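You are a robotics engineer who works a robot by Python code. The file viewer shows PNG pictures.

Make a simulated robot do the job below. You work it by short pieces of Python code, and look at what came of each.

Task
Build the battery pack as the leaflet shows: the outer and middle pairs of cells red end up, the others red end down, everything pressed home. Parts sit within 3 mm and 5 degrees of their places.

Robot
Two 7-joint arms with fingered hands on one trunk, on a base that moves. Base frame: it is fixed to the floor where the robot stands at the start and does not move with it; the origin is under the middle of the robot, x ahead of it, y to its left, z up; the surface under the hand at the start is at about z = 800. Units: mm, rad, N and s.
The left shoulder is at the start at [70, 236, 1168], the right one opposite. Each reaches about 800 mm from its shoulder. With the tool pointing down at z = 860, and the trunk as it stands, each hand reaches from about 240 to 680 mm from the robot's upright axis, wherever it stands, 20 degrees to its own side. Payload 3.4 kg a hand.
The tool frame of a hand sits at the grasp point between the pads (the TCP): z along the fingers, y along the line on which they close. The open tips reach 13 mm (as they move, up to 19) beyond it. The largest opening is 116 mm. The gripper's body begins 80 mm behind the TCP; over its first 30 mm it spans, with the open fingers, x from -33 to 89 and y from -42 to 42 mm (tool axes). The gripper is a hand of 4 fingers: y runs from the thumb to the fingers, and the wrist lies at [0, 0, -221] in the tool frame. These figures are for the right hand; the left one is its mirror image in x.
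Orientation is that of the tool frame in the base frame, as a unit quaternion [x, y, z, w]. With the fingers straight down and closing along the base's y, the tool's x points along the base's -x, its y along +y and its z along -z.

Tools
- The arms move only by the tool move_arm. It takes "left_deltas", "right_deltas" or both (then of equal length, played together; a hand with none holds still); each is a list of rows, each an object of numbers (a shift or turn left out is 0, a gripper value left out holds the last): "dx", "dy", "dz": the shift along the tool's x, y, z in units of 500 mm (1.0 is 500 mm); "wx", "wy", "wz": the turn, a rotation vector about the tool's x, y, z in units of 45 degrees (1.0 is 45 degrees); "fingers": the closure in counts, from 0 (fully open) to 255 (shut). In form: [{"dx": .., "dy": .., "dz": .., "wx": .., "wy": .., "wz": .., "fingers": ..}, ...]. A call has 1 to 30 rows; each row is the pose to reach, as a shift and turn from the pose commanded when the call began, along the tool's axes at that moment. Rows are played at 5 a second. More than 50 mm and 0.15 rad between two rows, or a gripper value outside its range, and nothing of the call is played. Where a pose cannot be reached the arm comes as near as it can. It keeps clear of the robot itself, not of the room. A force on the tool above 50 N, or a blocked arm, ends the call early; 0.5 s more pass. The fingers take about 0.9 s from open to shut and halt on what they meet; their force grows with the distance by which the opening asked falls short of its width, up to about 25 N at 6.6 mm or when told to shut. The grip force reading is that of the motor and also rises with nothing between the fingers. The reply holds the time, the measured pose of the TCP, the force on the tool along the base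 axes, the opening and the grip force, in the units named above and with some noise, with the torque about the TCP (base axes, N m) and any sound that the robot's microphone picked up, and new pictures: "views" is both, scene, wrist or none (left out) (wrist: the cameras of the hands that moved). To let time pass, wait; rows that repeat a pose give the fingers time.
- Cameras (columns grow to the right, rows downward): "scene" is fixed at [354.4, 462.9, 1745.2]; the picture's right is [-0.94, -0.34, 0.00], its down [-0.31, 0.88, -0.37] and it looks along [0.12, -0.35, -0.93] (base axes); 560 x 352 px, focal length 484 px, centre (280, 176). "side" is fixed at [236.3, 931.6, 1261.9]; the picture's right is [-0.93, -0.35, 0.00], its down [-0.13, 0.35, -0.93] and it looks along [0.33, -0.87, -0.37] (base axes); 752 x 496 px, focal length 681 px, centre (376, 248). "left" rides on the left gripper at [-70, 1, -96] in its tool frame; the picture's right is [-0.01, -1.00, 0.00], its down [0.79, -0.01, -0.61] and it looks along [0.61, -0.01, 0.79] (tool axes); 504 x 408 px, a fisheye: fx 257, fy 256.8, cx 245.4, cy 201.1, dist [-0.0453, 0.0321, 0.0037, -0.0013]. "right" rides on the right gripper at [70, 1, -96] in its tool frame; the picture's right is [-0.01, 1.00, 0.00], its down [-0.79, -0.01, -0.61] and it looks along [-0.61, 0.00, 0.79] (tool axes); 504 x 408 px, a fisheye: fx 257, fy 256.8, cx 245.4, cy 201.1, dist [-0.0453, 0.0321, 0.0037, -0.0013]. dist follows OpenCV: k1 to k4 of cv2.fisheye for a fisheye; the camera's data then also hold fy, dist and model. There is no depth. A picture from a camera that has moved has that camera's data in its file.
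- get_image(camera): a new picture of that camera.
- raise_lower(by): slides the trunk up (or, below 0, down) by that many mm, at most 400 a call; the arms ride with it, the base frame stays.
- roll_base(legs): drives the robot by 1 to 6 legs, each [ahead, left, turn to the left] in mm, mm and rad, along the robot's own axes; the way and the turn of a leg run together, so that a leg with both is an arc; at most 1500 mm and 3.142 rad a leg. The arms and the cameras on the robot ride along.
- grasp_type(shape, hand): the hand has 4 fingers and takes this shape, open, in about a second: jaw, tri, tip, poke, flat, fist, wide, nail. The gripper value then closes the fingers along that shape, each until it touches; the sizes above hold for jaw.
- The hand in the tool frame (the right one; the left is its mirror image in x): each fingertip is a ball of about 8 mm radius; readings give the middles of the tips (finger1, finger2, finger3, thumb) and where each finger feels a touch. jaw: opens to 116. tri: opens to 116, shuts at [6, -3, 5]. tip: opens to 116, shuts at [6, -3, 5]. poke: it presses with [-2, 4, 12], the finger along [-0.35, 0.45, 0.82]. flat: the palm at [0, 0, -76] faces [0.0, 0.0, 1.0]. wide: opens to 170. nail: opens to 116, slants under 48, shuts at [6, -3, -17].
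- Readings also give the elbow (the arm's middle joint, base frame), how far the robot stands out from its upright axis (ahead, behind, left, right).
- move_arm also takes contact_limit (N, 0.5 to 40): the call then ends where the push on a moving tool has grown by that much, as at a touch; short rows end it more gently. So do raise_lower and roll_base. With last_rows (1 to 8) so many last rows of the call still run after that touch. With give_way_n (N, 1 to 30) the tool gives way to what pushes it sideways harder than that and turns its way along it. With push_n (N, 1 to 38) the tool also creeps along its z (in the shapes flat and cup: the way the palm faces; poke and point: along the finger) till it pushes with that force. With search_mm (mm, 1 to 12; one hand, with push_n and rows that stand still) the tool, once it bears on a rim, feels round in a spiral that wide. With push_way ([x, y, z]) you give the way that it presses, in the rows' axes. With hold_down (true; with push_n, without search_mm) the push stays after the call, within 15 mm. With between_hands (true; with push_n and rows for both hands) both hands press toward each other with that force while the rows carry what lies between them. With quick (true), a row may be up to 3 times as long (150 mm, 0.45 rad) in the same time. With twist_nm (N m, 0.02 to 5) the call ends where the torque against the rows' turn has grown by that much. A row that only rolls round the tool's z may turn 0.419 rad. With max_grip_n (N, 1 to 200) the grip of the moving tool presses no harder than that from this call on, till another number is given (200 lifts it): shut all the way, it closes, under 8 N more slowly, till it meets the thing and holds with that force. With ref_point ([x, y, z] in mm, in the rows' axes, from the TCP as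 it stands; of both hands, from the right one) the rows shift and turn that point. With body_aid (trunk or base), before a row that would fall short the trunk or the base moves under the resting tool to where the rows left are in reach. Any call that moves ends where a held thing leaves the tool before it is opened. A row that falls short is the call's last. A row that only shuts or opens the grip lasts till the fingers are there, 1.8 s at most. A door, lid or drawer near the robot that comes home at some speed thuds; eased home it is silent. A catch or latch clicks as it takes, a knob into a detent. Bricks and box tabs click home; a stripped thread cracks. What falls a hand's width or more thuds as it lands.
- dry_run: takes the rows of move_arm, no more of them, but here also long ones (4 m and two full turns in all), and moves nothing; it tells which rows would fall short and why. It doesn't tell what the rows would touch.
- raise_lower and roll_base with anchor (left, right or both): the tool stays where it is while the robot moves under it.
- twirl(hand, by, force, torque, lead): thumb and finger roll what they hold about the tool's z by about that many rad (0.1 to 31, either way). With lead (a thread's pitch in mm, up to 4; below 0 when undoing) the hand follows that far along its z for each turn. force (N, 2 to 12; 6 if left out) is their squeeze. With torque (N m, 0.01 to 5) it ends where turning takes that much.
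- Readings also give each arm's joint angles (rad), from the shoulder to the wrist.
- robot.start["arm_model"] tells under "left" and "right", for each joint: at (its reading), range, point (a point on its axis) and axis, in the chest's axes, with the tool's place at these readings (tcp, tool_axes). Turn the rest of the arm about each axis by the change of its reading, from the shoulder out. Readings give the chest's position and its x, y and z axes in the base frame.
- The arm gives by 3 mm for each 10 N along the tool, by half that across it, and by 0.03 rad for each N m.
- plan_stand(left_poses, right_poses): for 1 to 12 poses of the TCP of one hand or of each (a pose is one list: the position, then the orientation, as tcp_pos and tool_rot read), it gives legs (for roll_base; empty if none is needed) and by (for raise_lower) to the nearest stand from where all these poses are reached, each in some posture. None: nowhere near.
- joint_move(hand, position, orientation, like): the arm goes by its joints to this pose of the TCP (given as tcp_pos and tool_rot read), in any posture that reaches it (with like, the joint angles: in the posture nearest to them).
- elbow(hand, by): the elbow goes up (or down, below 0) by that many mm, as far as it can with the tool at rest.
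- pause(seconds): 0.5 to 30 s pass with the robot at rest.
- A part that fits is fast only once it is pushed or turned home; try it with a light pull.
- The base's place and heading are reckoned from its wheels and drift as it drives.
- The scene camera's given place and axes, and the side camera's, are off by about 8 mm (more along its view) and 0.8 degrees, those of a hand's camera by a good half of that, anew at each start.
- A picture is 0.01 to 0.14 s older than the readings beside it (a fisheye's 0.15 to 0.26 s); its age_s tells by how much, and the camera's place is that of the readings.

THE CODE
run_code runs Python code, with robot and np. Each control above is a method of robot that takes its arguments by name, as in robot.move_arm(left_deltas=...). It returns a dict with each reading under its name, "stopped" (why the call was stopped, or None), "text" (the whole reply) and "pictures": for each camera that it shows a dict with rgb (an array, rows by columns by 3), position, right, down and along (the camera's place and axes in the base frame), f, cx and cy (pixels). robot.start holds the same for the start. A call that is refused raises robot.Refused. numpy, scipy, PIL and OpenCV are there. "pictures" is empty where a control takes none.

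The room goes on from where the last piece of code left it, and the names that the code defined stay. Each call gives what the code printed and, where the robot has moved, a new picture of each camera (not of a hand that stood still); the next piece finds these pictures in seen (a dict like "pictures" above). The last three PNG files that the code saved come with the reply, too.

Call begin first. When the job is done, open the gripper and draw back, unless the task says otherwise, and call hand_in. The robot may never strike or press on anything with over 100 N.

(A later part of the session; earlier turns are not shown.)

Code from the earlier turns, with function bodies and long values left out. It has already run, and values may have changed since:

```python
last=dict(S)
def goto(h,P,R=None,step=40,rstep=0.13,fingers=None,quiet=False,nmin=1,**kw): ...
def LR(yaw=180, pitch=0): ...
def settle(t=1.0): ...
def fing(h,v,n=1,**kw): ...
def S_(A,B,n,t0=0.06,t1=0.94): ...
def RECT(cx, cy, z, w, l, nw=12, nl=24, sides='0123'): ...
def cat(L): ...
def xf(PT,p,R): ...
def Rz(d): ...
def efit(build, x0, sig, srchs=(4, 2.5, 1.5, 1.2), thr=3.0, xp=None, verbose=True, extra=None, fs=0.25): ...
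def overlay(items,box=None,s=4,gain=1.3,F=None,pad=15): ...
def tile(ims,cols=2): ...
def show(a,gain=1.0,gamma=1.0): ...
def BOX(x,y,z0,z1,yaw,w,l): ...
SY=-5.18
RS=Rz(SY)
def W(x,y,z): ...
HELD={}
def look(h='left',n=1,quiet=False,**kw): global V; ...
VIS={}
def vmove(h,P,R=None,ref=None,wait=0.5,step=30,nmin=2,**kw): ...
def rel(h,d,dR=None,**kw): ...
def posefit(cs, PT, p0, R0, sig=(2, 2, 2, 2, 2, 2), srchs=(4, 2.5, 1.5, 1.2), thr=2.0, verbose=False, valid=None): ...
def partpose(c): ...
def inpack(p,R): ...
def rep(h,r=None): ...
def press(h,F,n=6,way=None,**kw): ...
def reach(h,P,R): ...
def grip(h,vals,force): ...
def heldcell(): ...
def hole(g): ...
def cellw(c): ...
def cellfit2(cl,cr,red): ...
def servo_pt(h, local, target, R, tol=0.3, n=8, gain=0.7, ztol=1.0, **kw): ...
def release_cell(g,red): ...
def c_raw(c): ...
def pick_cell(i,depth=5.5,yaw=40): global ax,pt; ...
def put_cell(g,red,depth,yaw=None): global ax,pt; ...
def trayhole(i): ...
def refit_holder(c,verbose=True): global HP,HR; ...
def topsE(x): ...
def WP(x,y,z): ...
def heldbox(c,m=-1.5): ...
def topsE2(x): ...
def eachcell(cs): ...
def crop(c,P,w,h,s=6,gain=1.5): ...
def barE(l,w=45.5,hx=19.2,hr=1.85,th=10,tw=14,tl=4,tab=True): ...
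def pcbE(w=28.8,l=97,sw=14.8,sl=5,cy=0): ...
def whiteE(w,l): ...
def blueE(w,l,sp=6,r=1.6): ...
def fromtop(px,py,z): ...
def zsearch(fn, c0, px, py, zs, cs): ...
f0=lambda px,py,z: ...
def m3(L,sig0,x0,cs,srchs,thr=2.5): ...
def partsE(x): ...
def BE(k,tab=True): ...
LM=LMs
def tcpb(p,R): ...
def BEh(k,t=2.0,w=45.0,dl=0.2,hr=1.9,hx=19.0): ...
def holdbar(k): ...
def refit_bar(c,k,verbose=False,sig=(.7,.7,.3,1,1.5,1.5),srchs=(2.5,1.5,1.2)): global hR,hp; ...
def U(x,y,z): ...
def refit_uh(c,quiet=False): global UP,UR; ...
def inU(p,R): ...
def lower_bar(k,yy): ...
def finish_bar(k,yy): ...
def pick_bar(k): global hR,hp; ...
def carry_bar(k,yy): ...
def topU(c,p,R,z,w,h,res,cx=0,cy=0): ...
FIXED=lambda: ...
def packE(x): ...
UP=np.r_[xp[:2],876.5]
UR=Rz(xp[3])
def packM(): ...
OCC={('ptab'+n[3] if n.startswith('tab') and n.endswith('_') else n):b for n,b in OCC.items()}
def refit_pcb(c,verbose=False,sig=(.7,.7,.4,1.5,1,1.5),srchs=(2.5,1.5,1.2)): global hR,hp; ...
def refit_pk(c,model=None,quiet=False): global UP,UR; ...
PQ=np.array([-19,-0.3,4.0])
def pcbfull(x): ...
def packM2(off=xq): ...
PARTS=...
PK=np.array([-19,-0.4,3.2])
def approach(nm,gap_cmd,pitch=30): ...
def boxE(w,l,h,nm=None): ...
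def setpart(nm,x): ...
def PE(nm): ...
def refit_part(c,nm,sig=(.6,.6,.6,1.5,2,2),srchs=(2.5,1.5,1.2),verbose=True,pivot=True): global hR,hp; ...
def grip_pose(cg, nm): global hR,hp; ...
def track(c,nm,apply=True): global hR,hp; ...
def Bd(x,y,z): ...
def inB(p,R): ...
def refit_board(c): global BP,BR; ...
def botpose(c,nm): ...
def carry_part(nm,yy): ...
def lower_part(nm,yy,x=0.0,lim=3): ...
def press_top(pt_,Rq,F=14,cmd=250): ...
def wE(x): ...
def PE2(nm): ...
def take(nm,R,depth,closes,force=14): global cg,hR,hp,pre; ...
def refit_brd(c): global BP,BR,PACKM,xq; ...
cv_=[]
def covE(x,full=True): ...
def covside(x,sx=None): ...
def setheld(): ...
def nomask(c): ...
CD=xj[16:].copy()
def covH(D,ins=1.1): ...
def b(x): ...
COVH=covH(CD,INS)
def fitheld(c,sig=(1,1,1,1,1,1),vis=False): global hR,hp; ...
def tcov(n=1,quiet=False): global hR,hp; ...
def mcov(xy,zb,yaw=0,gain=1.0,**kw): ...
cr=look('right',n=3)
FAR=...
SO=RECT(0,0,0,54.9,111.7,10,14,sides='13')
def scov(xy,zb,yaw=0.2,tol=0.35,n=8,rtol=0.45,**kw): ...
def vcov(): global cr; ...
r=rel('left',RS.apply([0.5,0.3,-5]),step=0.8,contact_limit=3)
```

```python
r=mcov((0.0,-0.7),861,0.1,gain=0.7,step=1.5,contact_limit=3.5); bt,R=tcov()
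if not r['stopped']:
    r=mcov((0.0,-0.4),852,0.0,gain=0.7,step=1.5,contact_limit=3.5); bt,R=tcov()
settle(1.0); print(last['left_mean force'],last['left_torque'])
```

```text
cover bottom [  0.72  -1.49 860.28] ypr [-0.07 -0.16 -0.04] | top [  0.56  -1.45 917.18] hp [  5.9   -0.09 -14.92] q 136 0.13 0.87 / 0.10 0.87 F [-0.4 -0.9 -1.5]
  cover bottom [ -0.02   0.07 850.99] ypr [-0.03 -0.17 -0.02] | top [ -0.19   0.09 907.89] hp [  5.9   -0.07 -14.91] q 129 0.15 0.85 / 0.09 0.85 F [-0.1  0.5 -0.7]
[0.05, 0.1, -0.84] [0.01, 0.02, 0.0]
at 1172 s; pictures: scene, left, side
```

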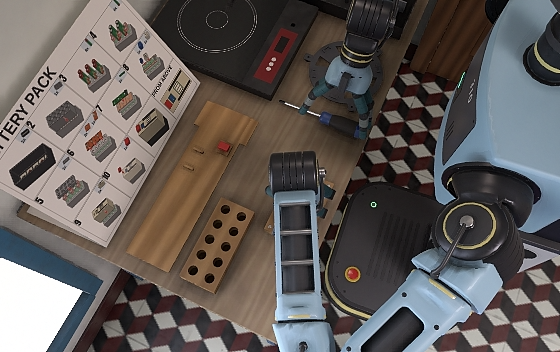

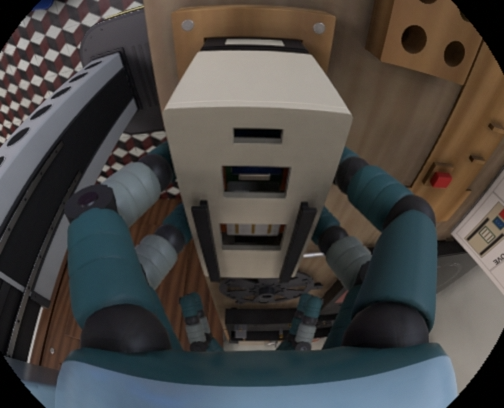

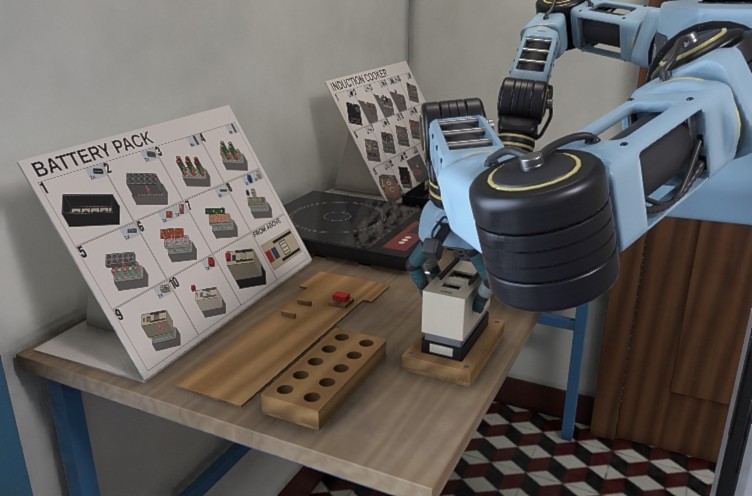

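```python
r=rel('left',RS.apply([0,-0.2,-5]),step=0.8,contact_limit=3.5); bt,R=tcov(); print(r['stopped'])
if not r['stopped']:
    a=inpack(bt,R)[0]
    r=rel('left',RS.apply([-0.5*a[0],-0.5*a[1],839-a[2]]),step=0.7,contact_limit=3.5); bt,R=tcov(); print(r['stopped'])
settle(1.0); print(last['left_mean force'],last['left_torque'])
```

```text
cover bottom [ -0.25  -0.91 846.85] ypr [-0.02 -0.16  0.  ] | top [ -0.41  -0.92 903.75] hp [  5.89  -0.09 -14.9 ] q 129 0.15 0.87 / 0.09 0.83 F [ 0.  -0.1 -0.9]
None
[1177.5] left p=[417.2 158.4 881.3] F=[0.5, 0.1, -0.3] T=[0.04, 0.01, -0.01] gap=50.0 gf=13.5 touch=4
   >> stopped in row 12 (left hand): the force on the tool changed by as much as was asked; the commanded pose now lies on the row's line, as far along as the tool got
  cover bottom [  0.61   0.16 840.21] ypr [-0.04 -0.16  0.02] | top [  0.45   0.14 897.11] hp [  5.92  -0.08 -14.93] q 131 0.16 0.80 / 0.11 0.86 F [-0.2  0.  -0.6]
stopped in row 12 (left hand): the force on the tool changed by as much as was asked; the commanded pose now lies on the row's line, as far along as the tool got
[-0.47, -0.14, -0.4] [0.04, 0.04, 0.01]
at 1179 s; pictures: scene, left, side
```

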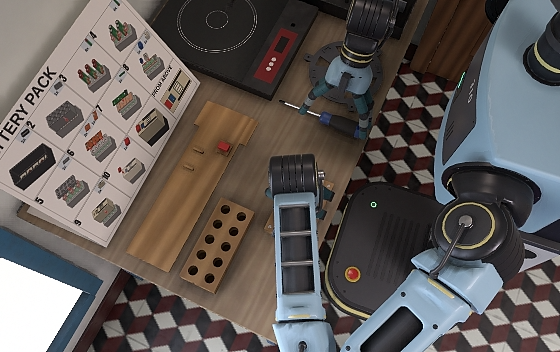

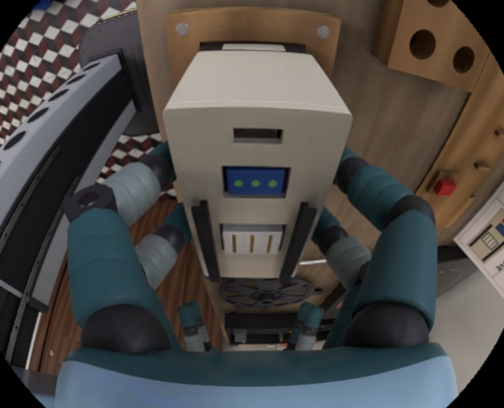

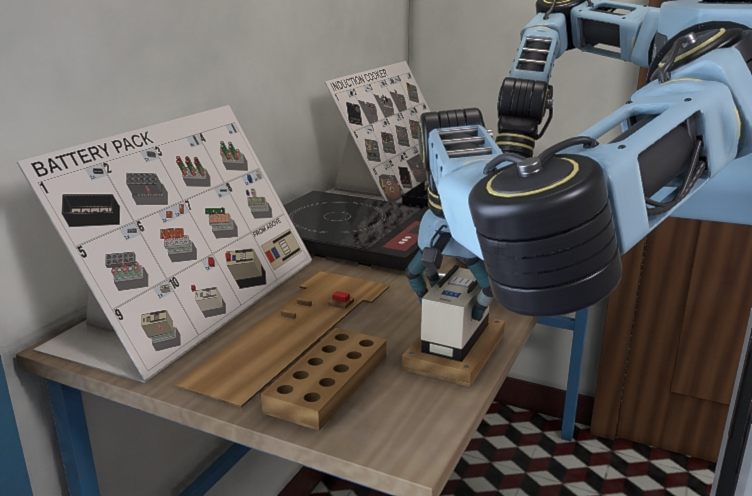

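```python
press('left',9,8,way=[0,0,-1]); tcov()
vcov()
```

```text
SOUND at 1180.8
   >> heard: snap
[1180.8] left p=[416.9 157.9 880.8] F=[0.01, 0.17, 7.54] T=[0.0, 0.09, -0.03] gap=50.0 gf=13.9 touch=4
   >> heard: snap
  cover bottom [  0.05  -0.3  840.  ] ypr [-0.07  0.09  0.09] | top [  0.14  -0.39 896.9 ] hp [  6.01  -0.19 -15.31] q 127 0.15 0.83 / 0.10 0.89 F [-0.8  1.   8.6]
  cover bottom [  0.01  -0.26 840.01] ypr [-0.1   0.07  0.07] | top [  0.08  -0.33 896.91] hp [  6.01  -0.19 -15.32] q 130 0.17 0.82 / 0.11 0.90 F [-0.8  1.   8.6]
at 1181 s; pictures: scene, side, p090.png, p091.png, p092.png
```

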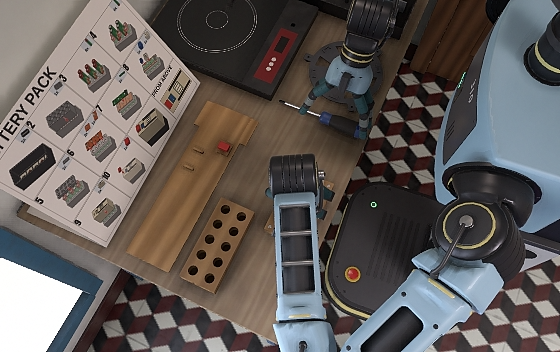

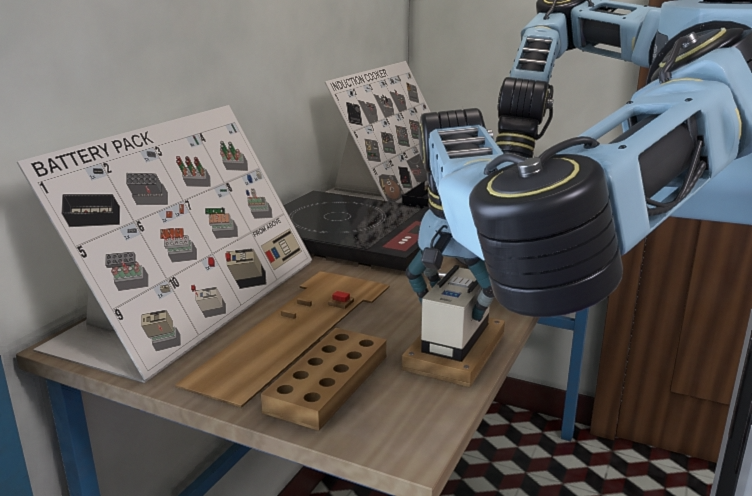

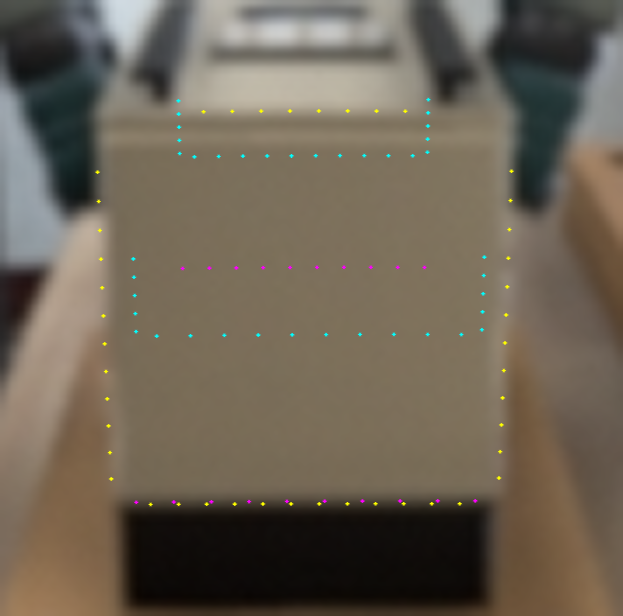

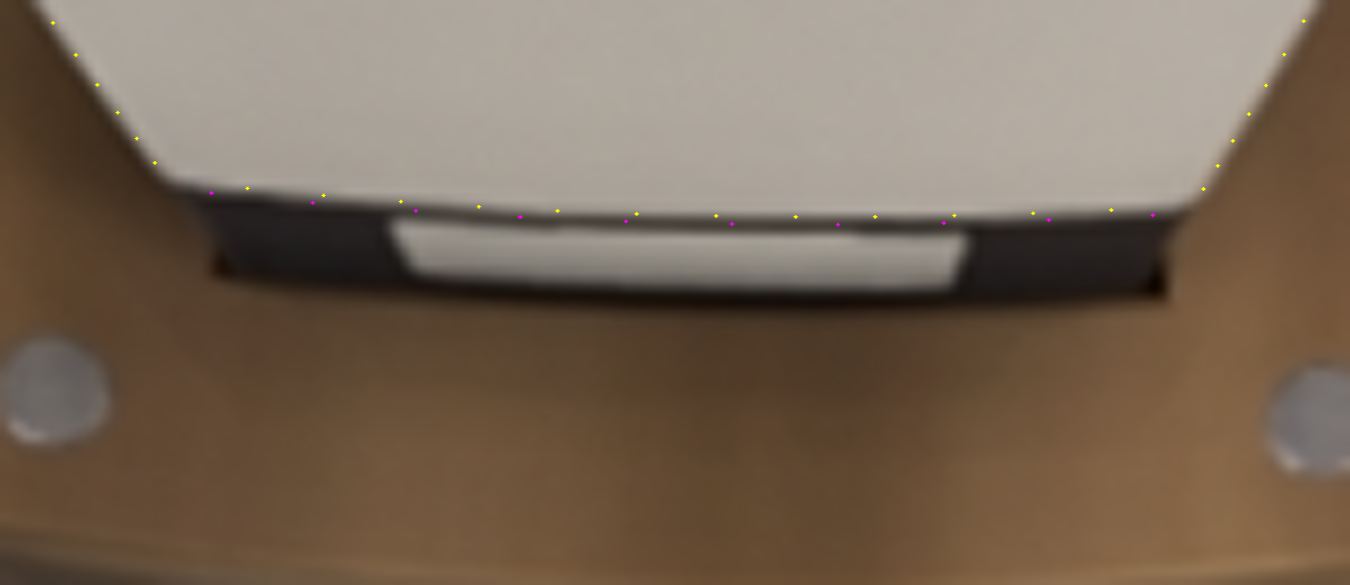

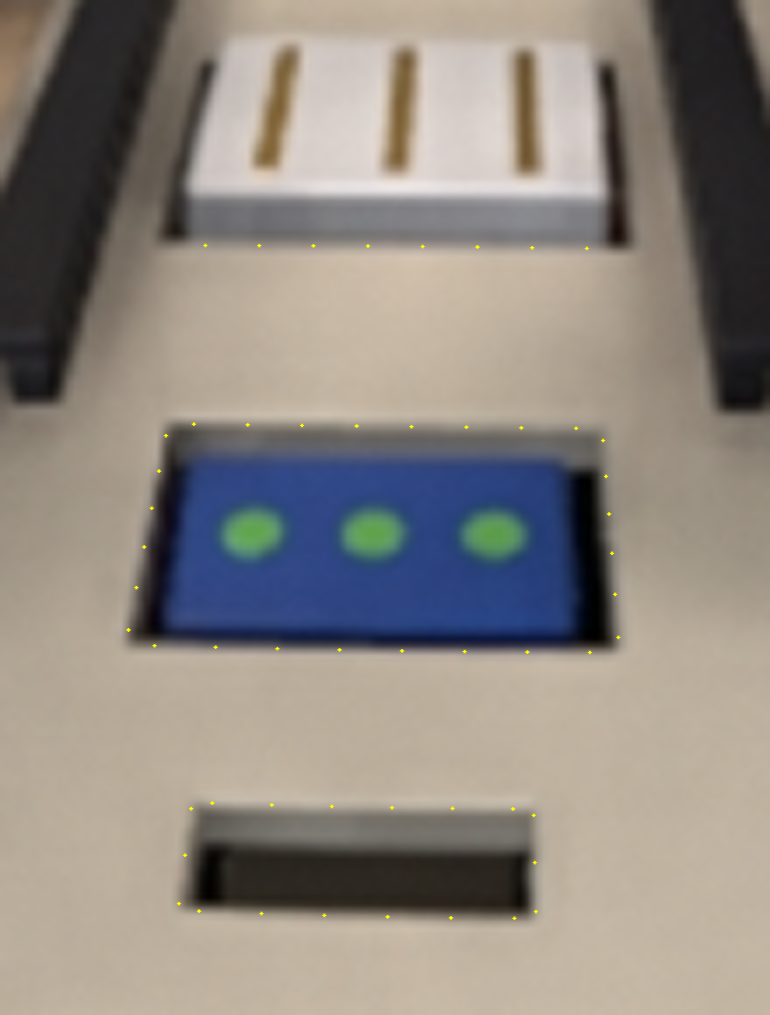

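```python
CP2,CR2=partpose(VIS['left']); CR2=Rz(CR2.as_euler('ZYX',degrees=True)[0])
rel('left',[0,0,1.5],step=0.75); rep('left')
for v in (135,125,115,100): fing('left',v,1)
fing('left',100,2); rep('left')
del HELD['left']
for k in ('pk','ppbluedots'): LM.pop(k,None)
for k in list(OCC):
    if k[:2] in('pp','pc') or k[:4]=='ptab' or k in('uh','lh'): del OCC[k]
OCC['cov']=BOX(CP2[0],CP2[1],840,897,SY,55,111.8)
rel('left',[0,0,30],step=6,contact_limit=5); rel('left',[0,0,20],step=10)
ca=look(n=3,use=FIXED()+['red'])
COVT=cat([RECT(0,0,0,CD[0],CD[1],10,24,sides='012'),S_([-13,CD[2]+CD[4]/2,0],[13,CD[2]+CD[4]/2,0],8),RECT(0,CD[5],0,CD[6],CD[7],8,6),RECT(0,CD[8],0,CD[9],CD[10],6,3)])
p,R=posefit([ca],COVT,CP2,CR2,sig=(1,1,.3,.1,.1,1),srchs=(3,2,1.5,1.2)); print(inpack(p,R),efit.q)
print(PARTS['red']); 
print(PK,PQ)
```

```text
[1181.8] left p=[416.9 157.9 880.9] F=[0.08, 0.39, 7.09] T=[0.01, 0.1, 0.01] gap=50.0 gf=13.7 touch=4
[1185.2] left p=[417.  157.9 880.8] F=[0.08, -0.07, 0.07] T=[-0.04, 0.01, 0.02] gap=69.7 gf=0.0 touch=0
  look left: p=[419.03 158.31 929.24] ypr=[85.5  12.72 -0.36] read-diff=[ 0.33 -0.29 -0.66] q=191,0.12,0.88 sd=[0.24 0.24 0.17]
(array([  0.25,  -0.6 , 896.68]), array([-0.09,  0.01,  0.02])) (111, 0.136454255999064, 0.918918918918919)
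{'p': array([615.63,  80.57, 819.92]), 'yaw': np.float64(-5.425660890562642), 'w': 22.2, 'l': 14.9, 'h': 8}
[-19.   -0.4   3.2] [-19.   -0.3   4. ]
at 1189 s; pictures: scene, left, side
```

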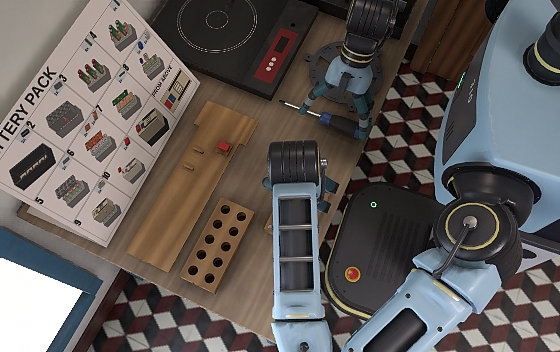

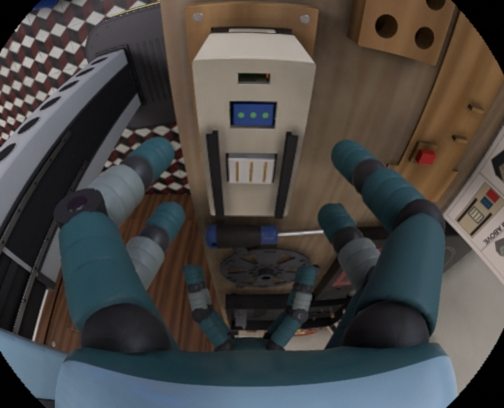

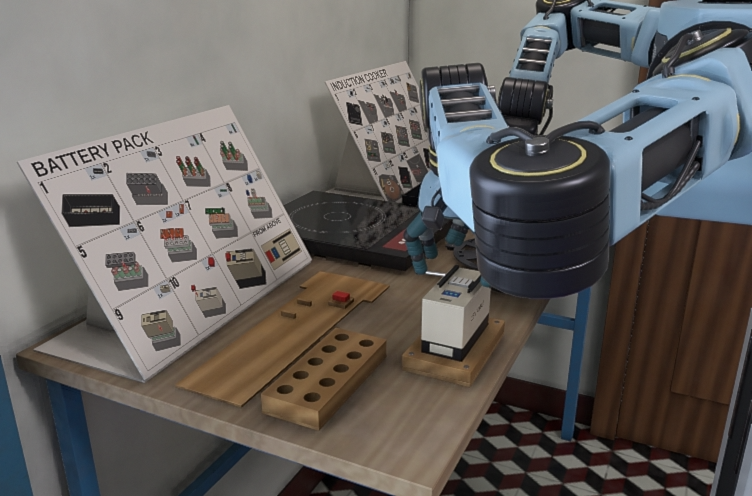

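```python
CP2=np.r_[p[:2],896.8]; CR2=Rz(R.as_euler('ZYX',degrees=True)[0]); LM['cov']=xf(COVT,CP2,CR2)
rel('left',[0,0,25],step=12)
d=PARTS['red']; RRD=LR(90+d['yaw'],30)
t=d['p']+[0,0,60]-RRD.apply(PK); print(t,reach('left',d['p']-RRD.apply(PK),RRD))
goto('left',[520,130,960],LR(90+d['yaw'],22),step=25,fingers=170,quiet=True)
goto('left',[t[0]-10,t[1]+20,925],RRD,step=25,quiet=True); settle(.5); r1=look(n=2)
goto('left',t+[0,20,-10],RRD,step=15,quiet=True); settle(.5); r2=look(n=3)
show(np.hstack([crop(r1,d['p'],70,70,9,1.5),crop(r2,d['p'],70,70,9,1.5)]))
```

```text
[613.83  65.82 892.19] ok
  look left: p=[602.15  83.94 926.16] ypr=[84.01 29.95 -0.65] read-diff=[-0.85 -1.56  0.26] q=91,0.26,0.63 sd=[0.38 0.35 0.43]
  look left: p=[613.9   85.26 883.03] ypr=[84.21 30.01 -0.54] read-diff=[-0.6  -0.04  1.83] q=83,0.17,0.81 sd=[0.27 0.28 0.41]
at 1196 s; pictures: scene, left, side, p093.png
```

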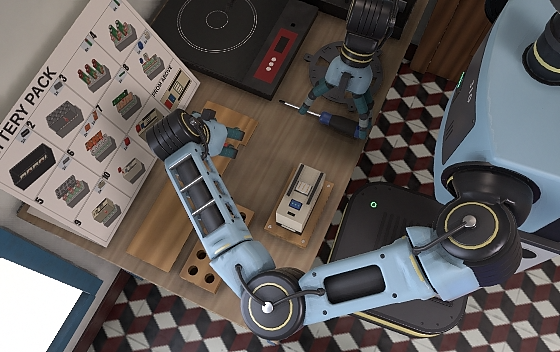

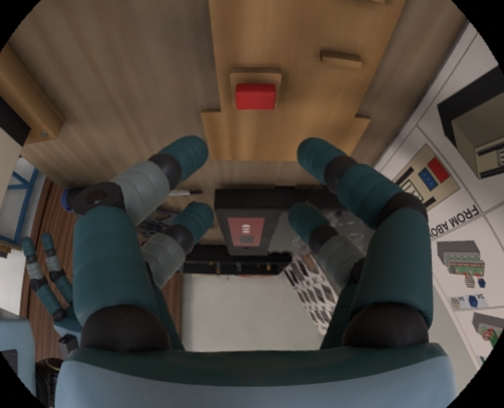

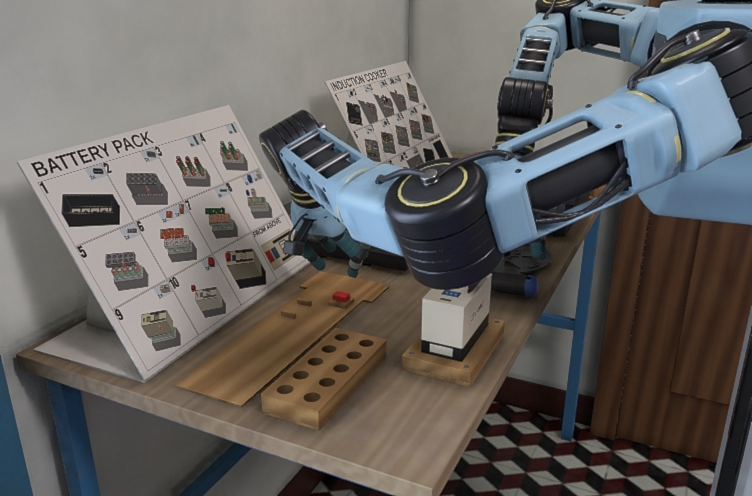

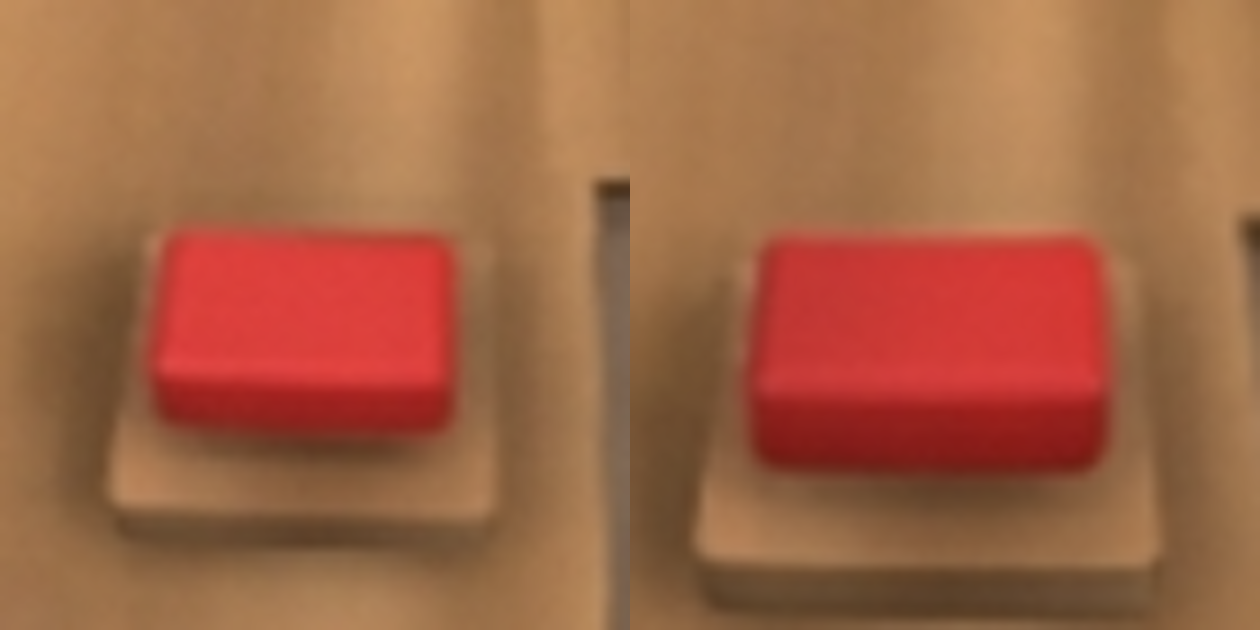

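```python
vsr=[r1,r2]+cv_
def redM(x,c):
    px,py,pz,yaw,w,l,h,w2,l2,z2=x
    R=Rz(yaw); P=np.array([px,py,pz]); cam=R.inv().apply(c['position']-P)
    L=[RECT(0,0,0,w,l,8,6)]
    if cam[1]>l/2+25: L+=[S_([-w/2,l/2,-h],[w/2,l/2,-h],8,.12,.88),S_([-w2/2,l2/2,804-pz],[w2/2,l2/2,804-pz],8),S_([-w2/2,l2/2,z2-pz],[w2/2,l2/2,z2-pz],8)]
    if cam[0]<-w/2-25: L+=[S_([-w/2,-l/2,-h],[-w/2,l/2,-h],6,.12,.88),S_([-w2/2,-l2/2,z2-pz],[-w2/2,l2/2,z2-pz],8)]
    if cam[1]<-l/2-25: L+=[S_([-w/2,-l/2,-h],[w/2,-l/2,-h],8,.12,.88),S_([-w2/2,-l2/2,z2-pz],[w2/2,-l2/2,z2-pz],8)]
    if cam[1]>l/2+25: L+=[S_([s*w2/2,2,z2-pz],[s*w2/2,l2/2,z2-pz],4) for s in(1,-1)]
    return xf(cat(L),P,R)
x0=np.r_[d['p'],d['yaw'],22.2,14.9,7.5,30,23,809.5]
cs_=[dict(c,mask=None) for c in vsr]
for c in cs_: print(c['position'])
xr=efit(lambda x:[(c,*redM(x,c)) for c in cs_],x0,[1,1,1,2,1,1,2,2,2,2],srchs=(3,2,1.5,1.2),thr=1.5)
L,F=efit.last
show(tile([overlay([it],s=8,F=[f],pad=8)[::-1,::-1] for it,f in zip(L,F)],3))
```

```text
[609.96 189.92 974.42]
[621.5  191.31 931.19]
[ 582.16  117.51 1020.48]
[ 602.31   33.02 1024.66]
[547.44  35.14 993.52]
n 253 med 0.331 inl 0.59 x [615.74  80.6  819.66  -6.24  22.1   14.98   7.95  29.84  21.56 810.9 ] sd [0.06 0.06 0.12 0.33 0.12 0.13 0.31 0.19 0.28 0.27]
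at 1196 s; pictures: p094.png
```

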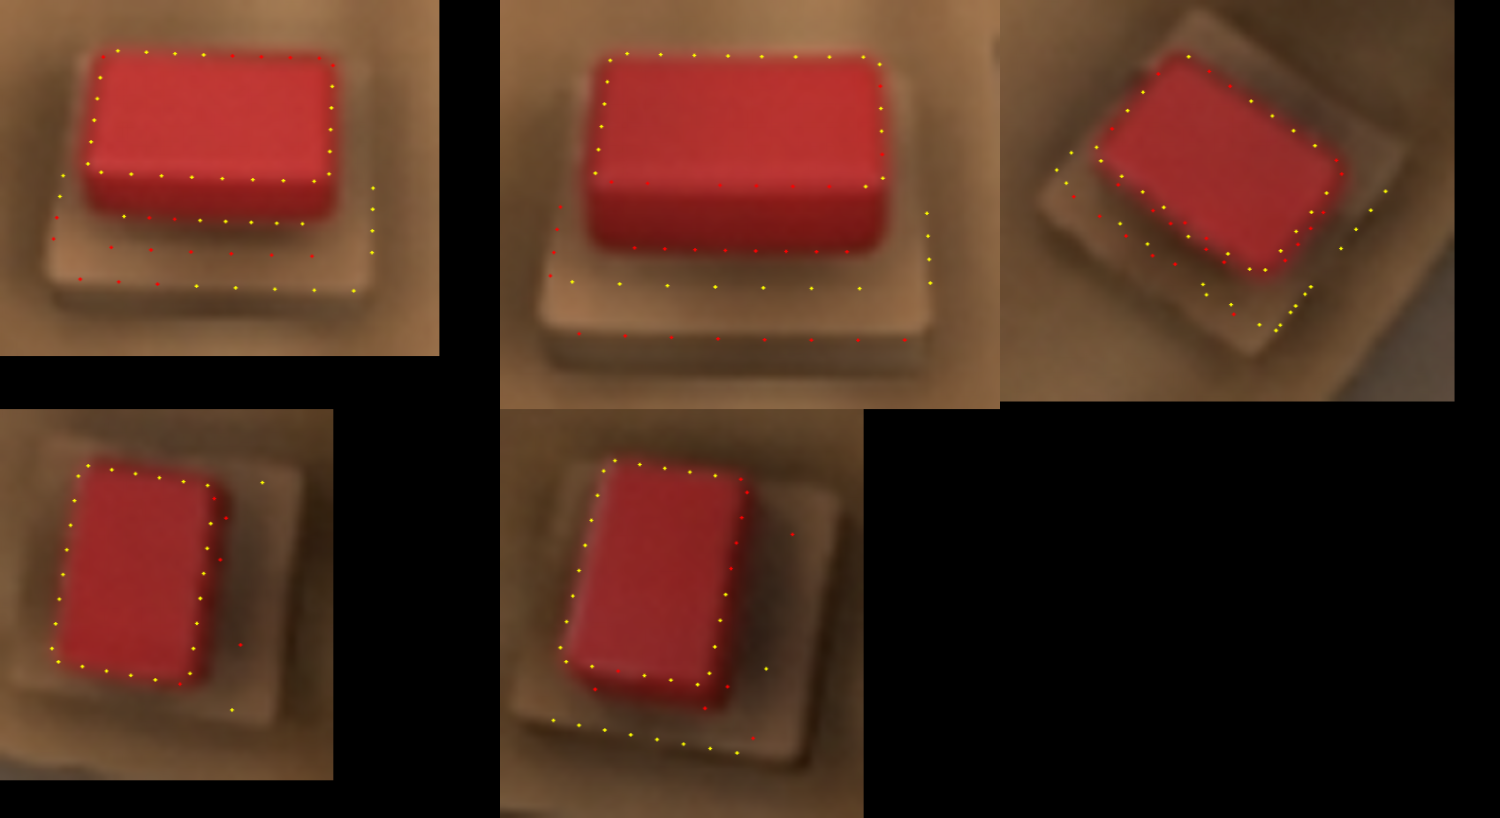

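```python
x0=np.r_[xr[:7],30,30,809.5]
xr=efit(lambda x:[(c,*redM(x,c)) for c in cs_],x0,[1,1,1,2,1,1,2,2,2,2],srchs=(3,2,1.5,1.2),thr=1.5)
L,F=efit.last
show(tile([overlay([it],s=8,F=[f],pad=8)[::-1,::-1] for it,f in zip(L,F)],3))
```

```text
n 263 med 0.233 inl 0.68 x [615.75  80.59 819.67  -5.92  22.11  14.94   8.03  29.56  29.89 810.16] sd [0.06 0.05 0.12 0.27 0.12 0.12 0.31 0.17 0.17 0.21]
at 1196 s; pictures: p095.png
```

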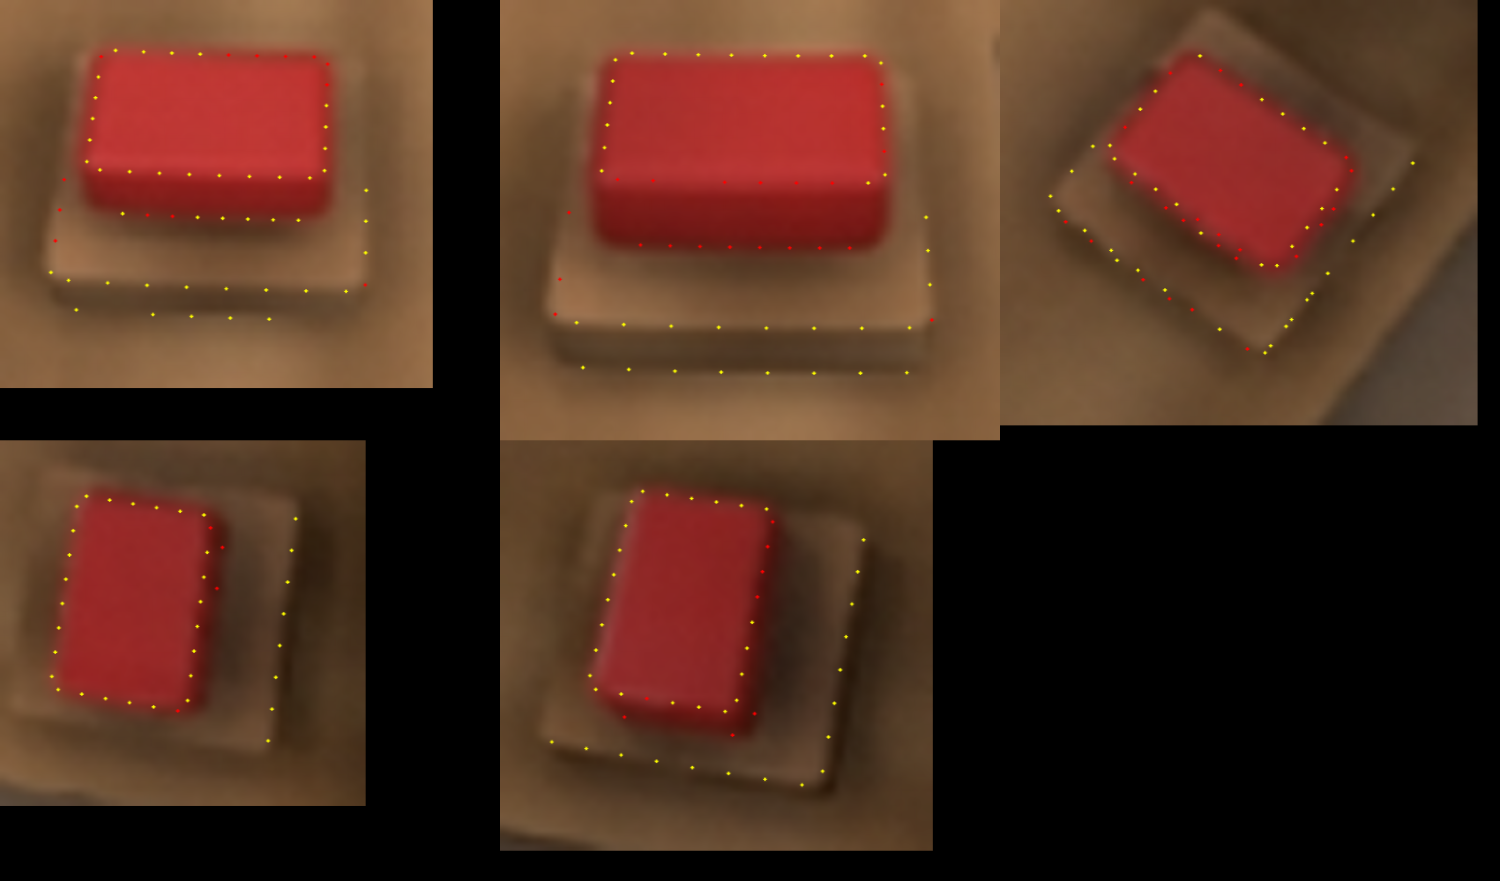

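```python
d=PARTS['red']; d['p']=xr[:3].copy(); d['yaw']=xr[3]; d['w'],d['l'],d['h']=xr[4:7]
LM['red']=xf(cat([RECT(0,0,0,d['w'],d['l'],10,6,'023'),S_([-d['w']/2,d['l']/2,-d['h']],[d['w']/2,d['l']/2,-d['h']],8,.12,.88)]),d['p'],Rz(d['yaw']))
z2=xr[9]-xr[2]
LM['rest']=xf(cat([S_([-14.8,14.95,z2],[14.8,14.95,z2],10),S_([-14.8,14.95,804-xr[2]],[14.8,14.95,804-xr[2]],10)]+[S_([s*14.78,5,z2],[s*14.78,14.95,z2],4) for s in(1,-1)]),d['p'],Rz(d['yaw']))
RRD=LR(90+d['yaw'],30)
fing('left',186,3); look()
vmove('left',d['p']+[0,0,26]-RRD.apply(PK),RRD,step=8,contact_limit=3); look()
servo_pt('left',PK,d['p']+[0,0,16],RRD,tol=0.8,n=3,contact_limit=3); look()
t=d['p']+[0,0,-0.7]
r=vmove('left',t+[0,0,2]-RRD.apply(PK),RRD,step=3,contact_limit=3); look(quiet=True)
servo_pt('left',PK,t,RRD,tol=0.55,n=6,ztol=0.45,contact_limit=3); rep('left')
c=look(n=2); print(c['p']+c['Rt'].apply(PK)-d['p'],last['left_fingertips'])
show(overlay(c['fit'][0],F=c['fit'][1],s=7,box=(160,70,350,200),gain=1.4)[::-1,::-1])
```

```text
look left: p=[613.84  85.07 883.03] ypr=[84.19 29.96 -0.52] read-diff=[-0.66 -0.23  1.83] q=105,0.18,0.77 sd=[0.25 0.28 0.37]
  look left: p=[613.74  63.9  857.66] ypr=[84.01 29.97  0.45] read-diff=[-0.56 -1.    1.06] q=94,0.20,0.78 sd=[0.21 0.28 0.3 ]
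  servo 1 err [0.42 0.08 0.67] [-0.21  0.   -0.32] q 93 0.23 0.70
  look left: p=[613.48  65.55 847.  ] ypr=[84.47 29.82  0.06] read-diff=[-0.82 -1.35 -0.1 ] q=93,0.25,0.66 sd=[0.18 0.28 0.32]
  servo 2 err [ 0.44  0.14 -0.23] [ 0.2  -0.17 -0.11] q 83 0.22 0.73
[1205.1] left p=[613.7  67.1 831.5] F=[0.3, 0.1, -0.07] T=[-0.01, 0.0, -0.03] gap=29.6 gf=0.1 touch=0
  look left: p=[613.44  65.75 831.53] ypr=[84.28 30.22  0.17] read-diff=[-0.26 -1.35  0.03] q=82,0.23,0.77 sd=[0.16 0.24 0.26]
[-0.44 -0.15 -0.47] [[-19.6, 22.3, 4.7], [19.5, 23.1, 5.2], [18.5, -23.0, 5.0], [-18.0, -23.5, 5.5]]
at 1205 s; pictures: scene, left, side, p096.png
```

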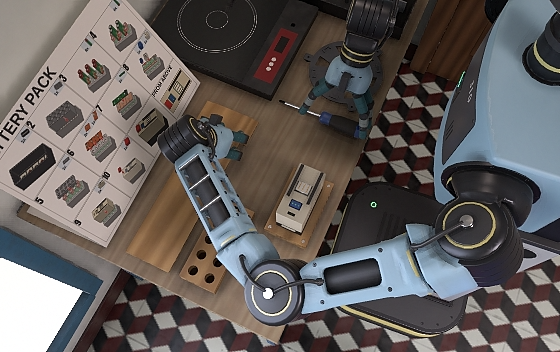

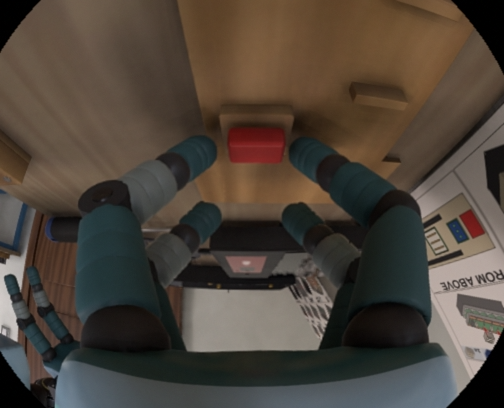

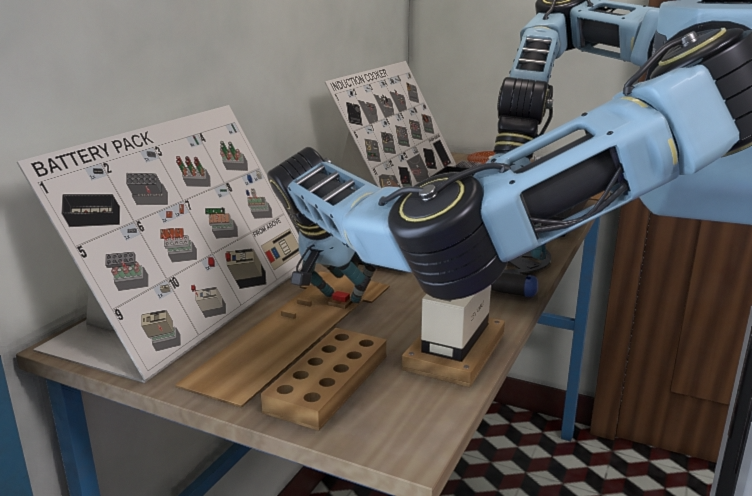

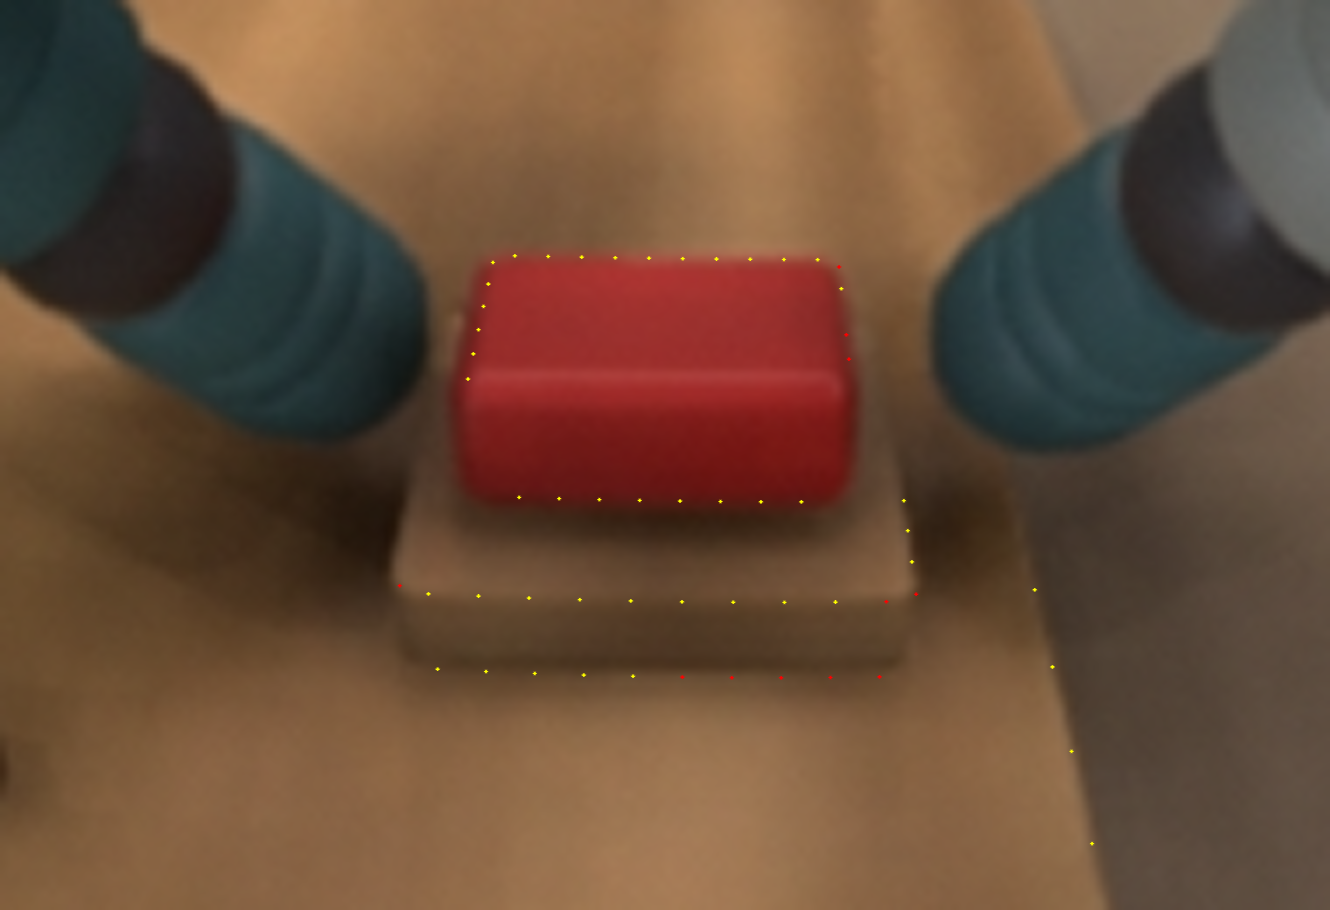

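```python
t=d['p']+[0.6,0,-2.2]
servo_pt('left',PK,t,RRD,tol=0.5,n=7,ztol=0.45,contact_limit=3); rep('left')
c=look(n=2); print(c['p']+c['Rt'].apply(PK)-d['p']); pre=c
LMred=LM.pop('red')
grip('left',[196,202,206,210,214,220,230,240,240],12); print(last['left_fingertips'])
settle(0.5); rep('left')
cg=look(n=2)
show(np.vstack([overlay(k['fit'][0],F=k['fit'][1],s=7,box=(170,90,340,185),gain=1.4)[::-1,::-1] for k in(pre,cg)]))
```

```text
servo 7 err [-0.93  0.27  0.28] [ 0.23 -0.18 -0.19] q 80 0.19 0.86
[1213.5] left p=[614.9  66.6 829.8] F=[0.18, -0.3, -0.06] T=[-0.01, -0.03, 0.01] gap=29.6 gf=0.0 touch=0
  look left: p=[615.4   65.66 829.53] ypr=[84.33 30.26  0.18] read-diff=[ 0.5  -0.94 -0.27] q=81,0.20,0.77 sd=[0.16 0.24 0.27]
[ 1.5  -0.24 -2.48]
[1215.9] left p=[614.8  66.7 830. ] F=[-0.18, 0.05, 0.41] T=[0.02, 0.01, -0.02] gap=18.8 gf=12.2 touch=4
[[-18.8, 18.2, 3.9], [19.4, 5.7, 1.1], [18.7, -5.6, -0.4], [-17.9, -16.8, 5.2]]
[1216.5] left p=[614.8  66.7 830. ] F=[-0.18, 0.26, 0.62] T=[-0.01, 0.02, -0.01] gap=18.8 gf=12.2 touch=4
  look left: p=[615.26  65.49 829.54] ypr=[84.31 30.2   0.24] read-diff=[ 0.46 -1.21 -0.46] q=53,0.26,0.72 sd=[0.17 0.25 0.38]
at 1216 s; pictures: scene, left, side, p097.png
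```

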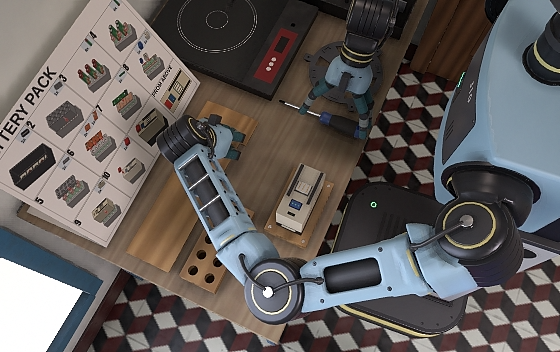

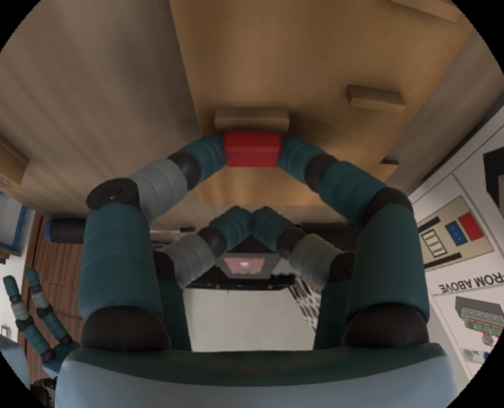

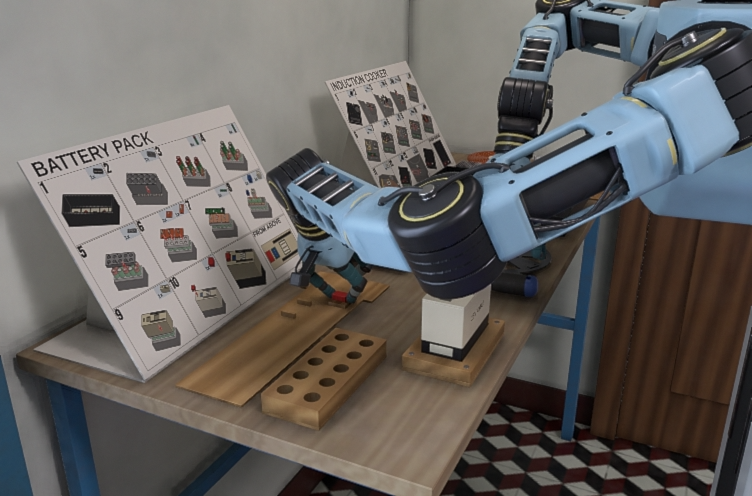

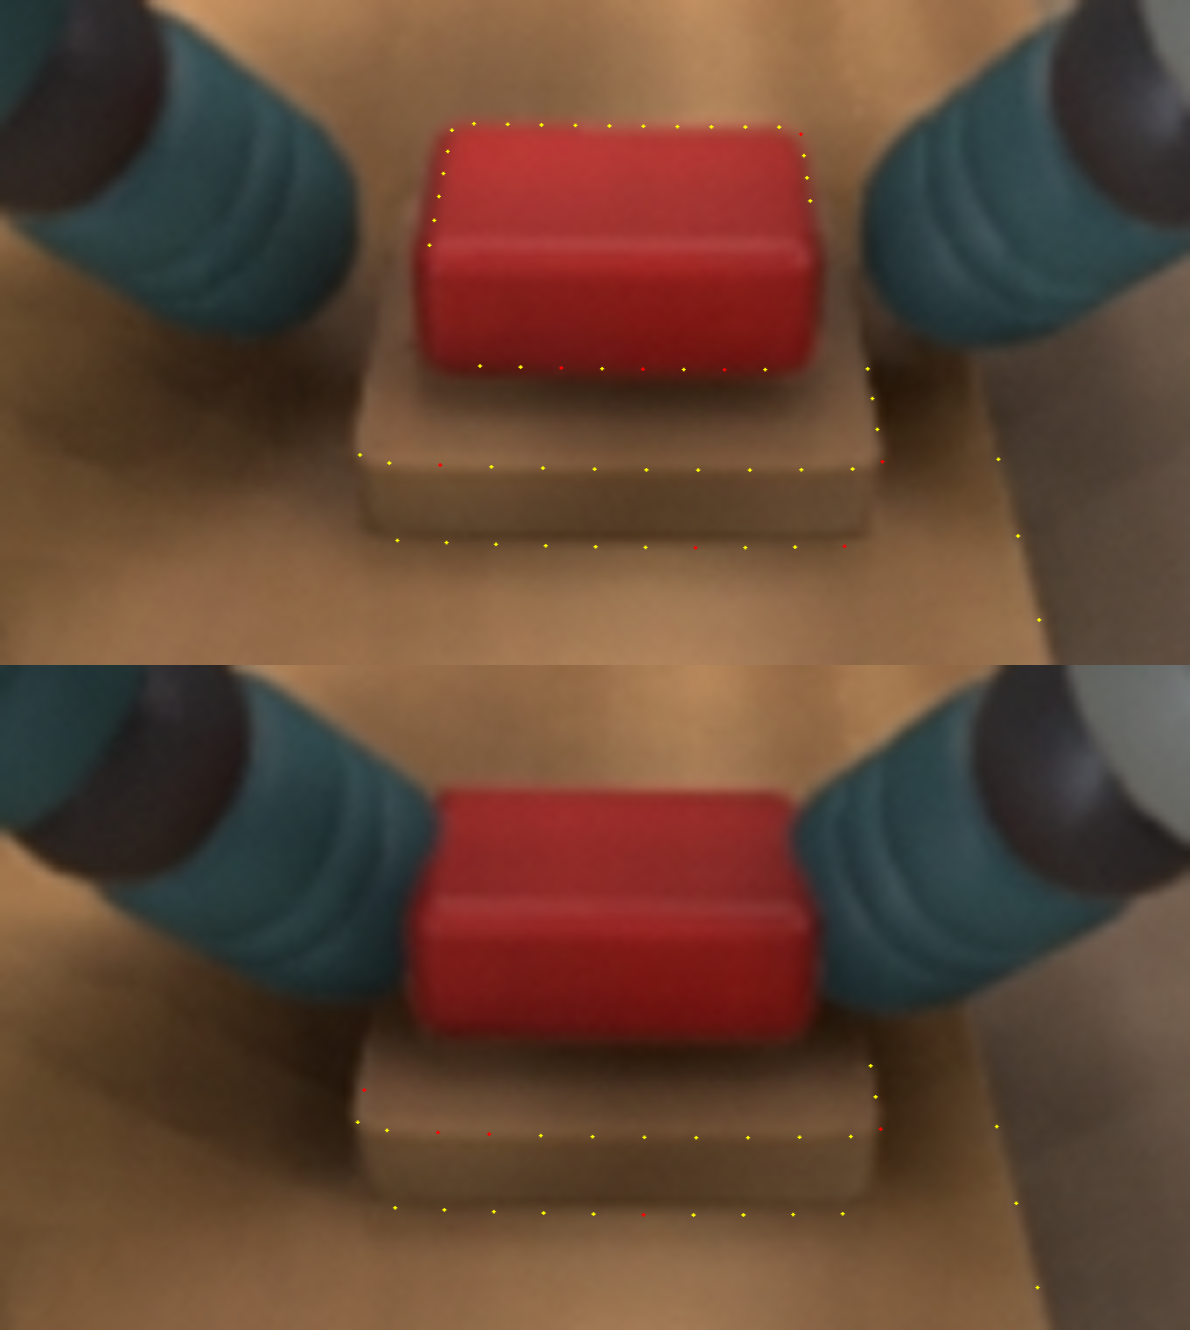

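```python
w_,l_,h_=d['w'],d['l'],d['h']
REDH=cat([S_([-w_/2,-l_/2,0],[w_/2,-l_/2,0],12,.12,.88),S_([-w_/2,l_/2,-h_],[w_/2,l_/2,-h_],12,.12,.88)]+[S_([s*w_/2,l_/2-1,-3],[s*w_/2,l_/2-1,-h_+1],4) for s in(1,-1)])
dp=dict(pre,mask=None); dg=dict(cg,mask=None)
# the same edges before the pinch give the model's bias
pa,Ra=posefit([dp],REDH,d['p'],Rz(d['yaw']),sig=(1.5,1,0.02,0.02,0.02,2),srchs=(3,2,1.2),thr=1.5,verbose=True)
pb,Rb=posefit([dg],REDH,d['p'],Rz(d['yaw']),sig=(1.5,1,0.02,0.02,0.02,2),srchs=(3,2,1.2),thr=1.5,verbose=True)
i0=overlay(efit.last[0],F=efit.last[1],s=8,gain=1.4,box=(205,95,305,185))[::-1,::-1]
hp=cg['Rt'].inv().apply(pb-cg['p']); hR=cg['Rt'].inv()*Rb; print(hp)
def setheldr(): HELD['left']=(hp+hR.apply([0,0,-7]),hR,np.array([w_/2,l_/2,7]))
setheldr()
r=rel('left',[0,0,9],step=1.5,contact_limit=5); rep('left')
r=rel('left',[0,0,15],step=4); rep('left')
c=look(n=3)
show(np.hstack([i0,overlay([(c,*xf(REDH,*partpose(c)))],s=8,gain=1.4,box=(205,95,305,185))[::-1,::-1]]))
```

```text
n 32 med 0.106 inl 0.84 x [ 0.23 -0.03  0.   -0.    0.   -0.31] sd [0.1  0.09 0.02 0.02 0.02 0.81]
n 28 med 0.170 inl 0.64 x [-0.24 -0.26  0.   -0.    0.   -0.16] sd [0.14 0.12 0.02 0.02 0.02 1.1 ]
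[-17.75   1.22   1.09]
[1218.6] left p=[615.4  65.9 839.1] F=[0.15, 0.36, 0.12] T=[-0.01, -0.02, 0.0] gap=18.8 gf=11.6 touch=4
[1220.3] left p=[616.1  66.2 853.4] F=[-0.24, 0.07, 0.21] T=[-0.01, 0.0, 0.01] gap=18.8 gf=11.7 touch=4
  look left: p=[615.7   66.13 853.33] ypr=[84.08 30.26  0.16] read-diff=[-0.4  -0.07 -0.07] q=66,0.23,0.71 sd=[0.21 0.28 0.41]
at 1220 s; pictures: scene, left, side, p098.png
```

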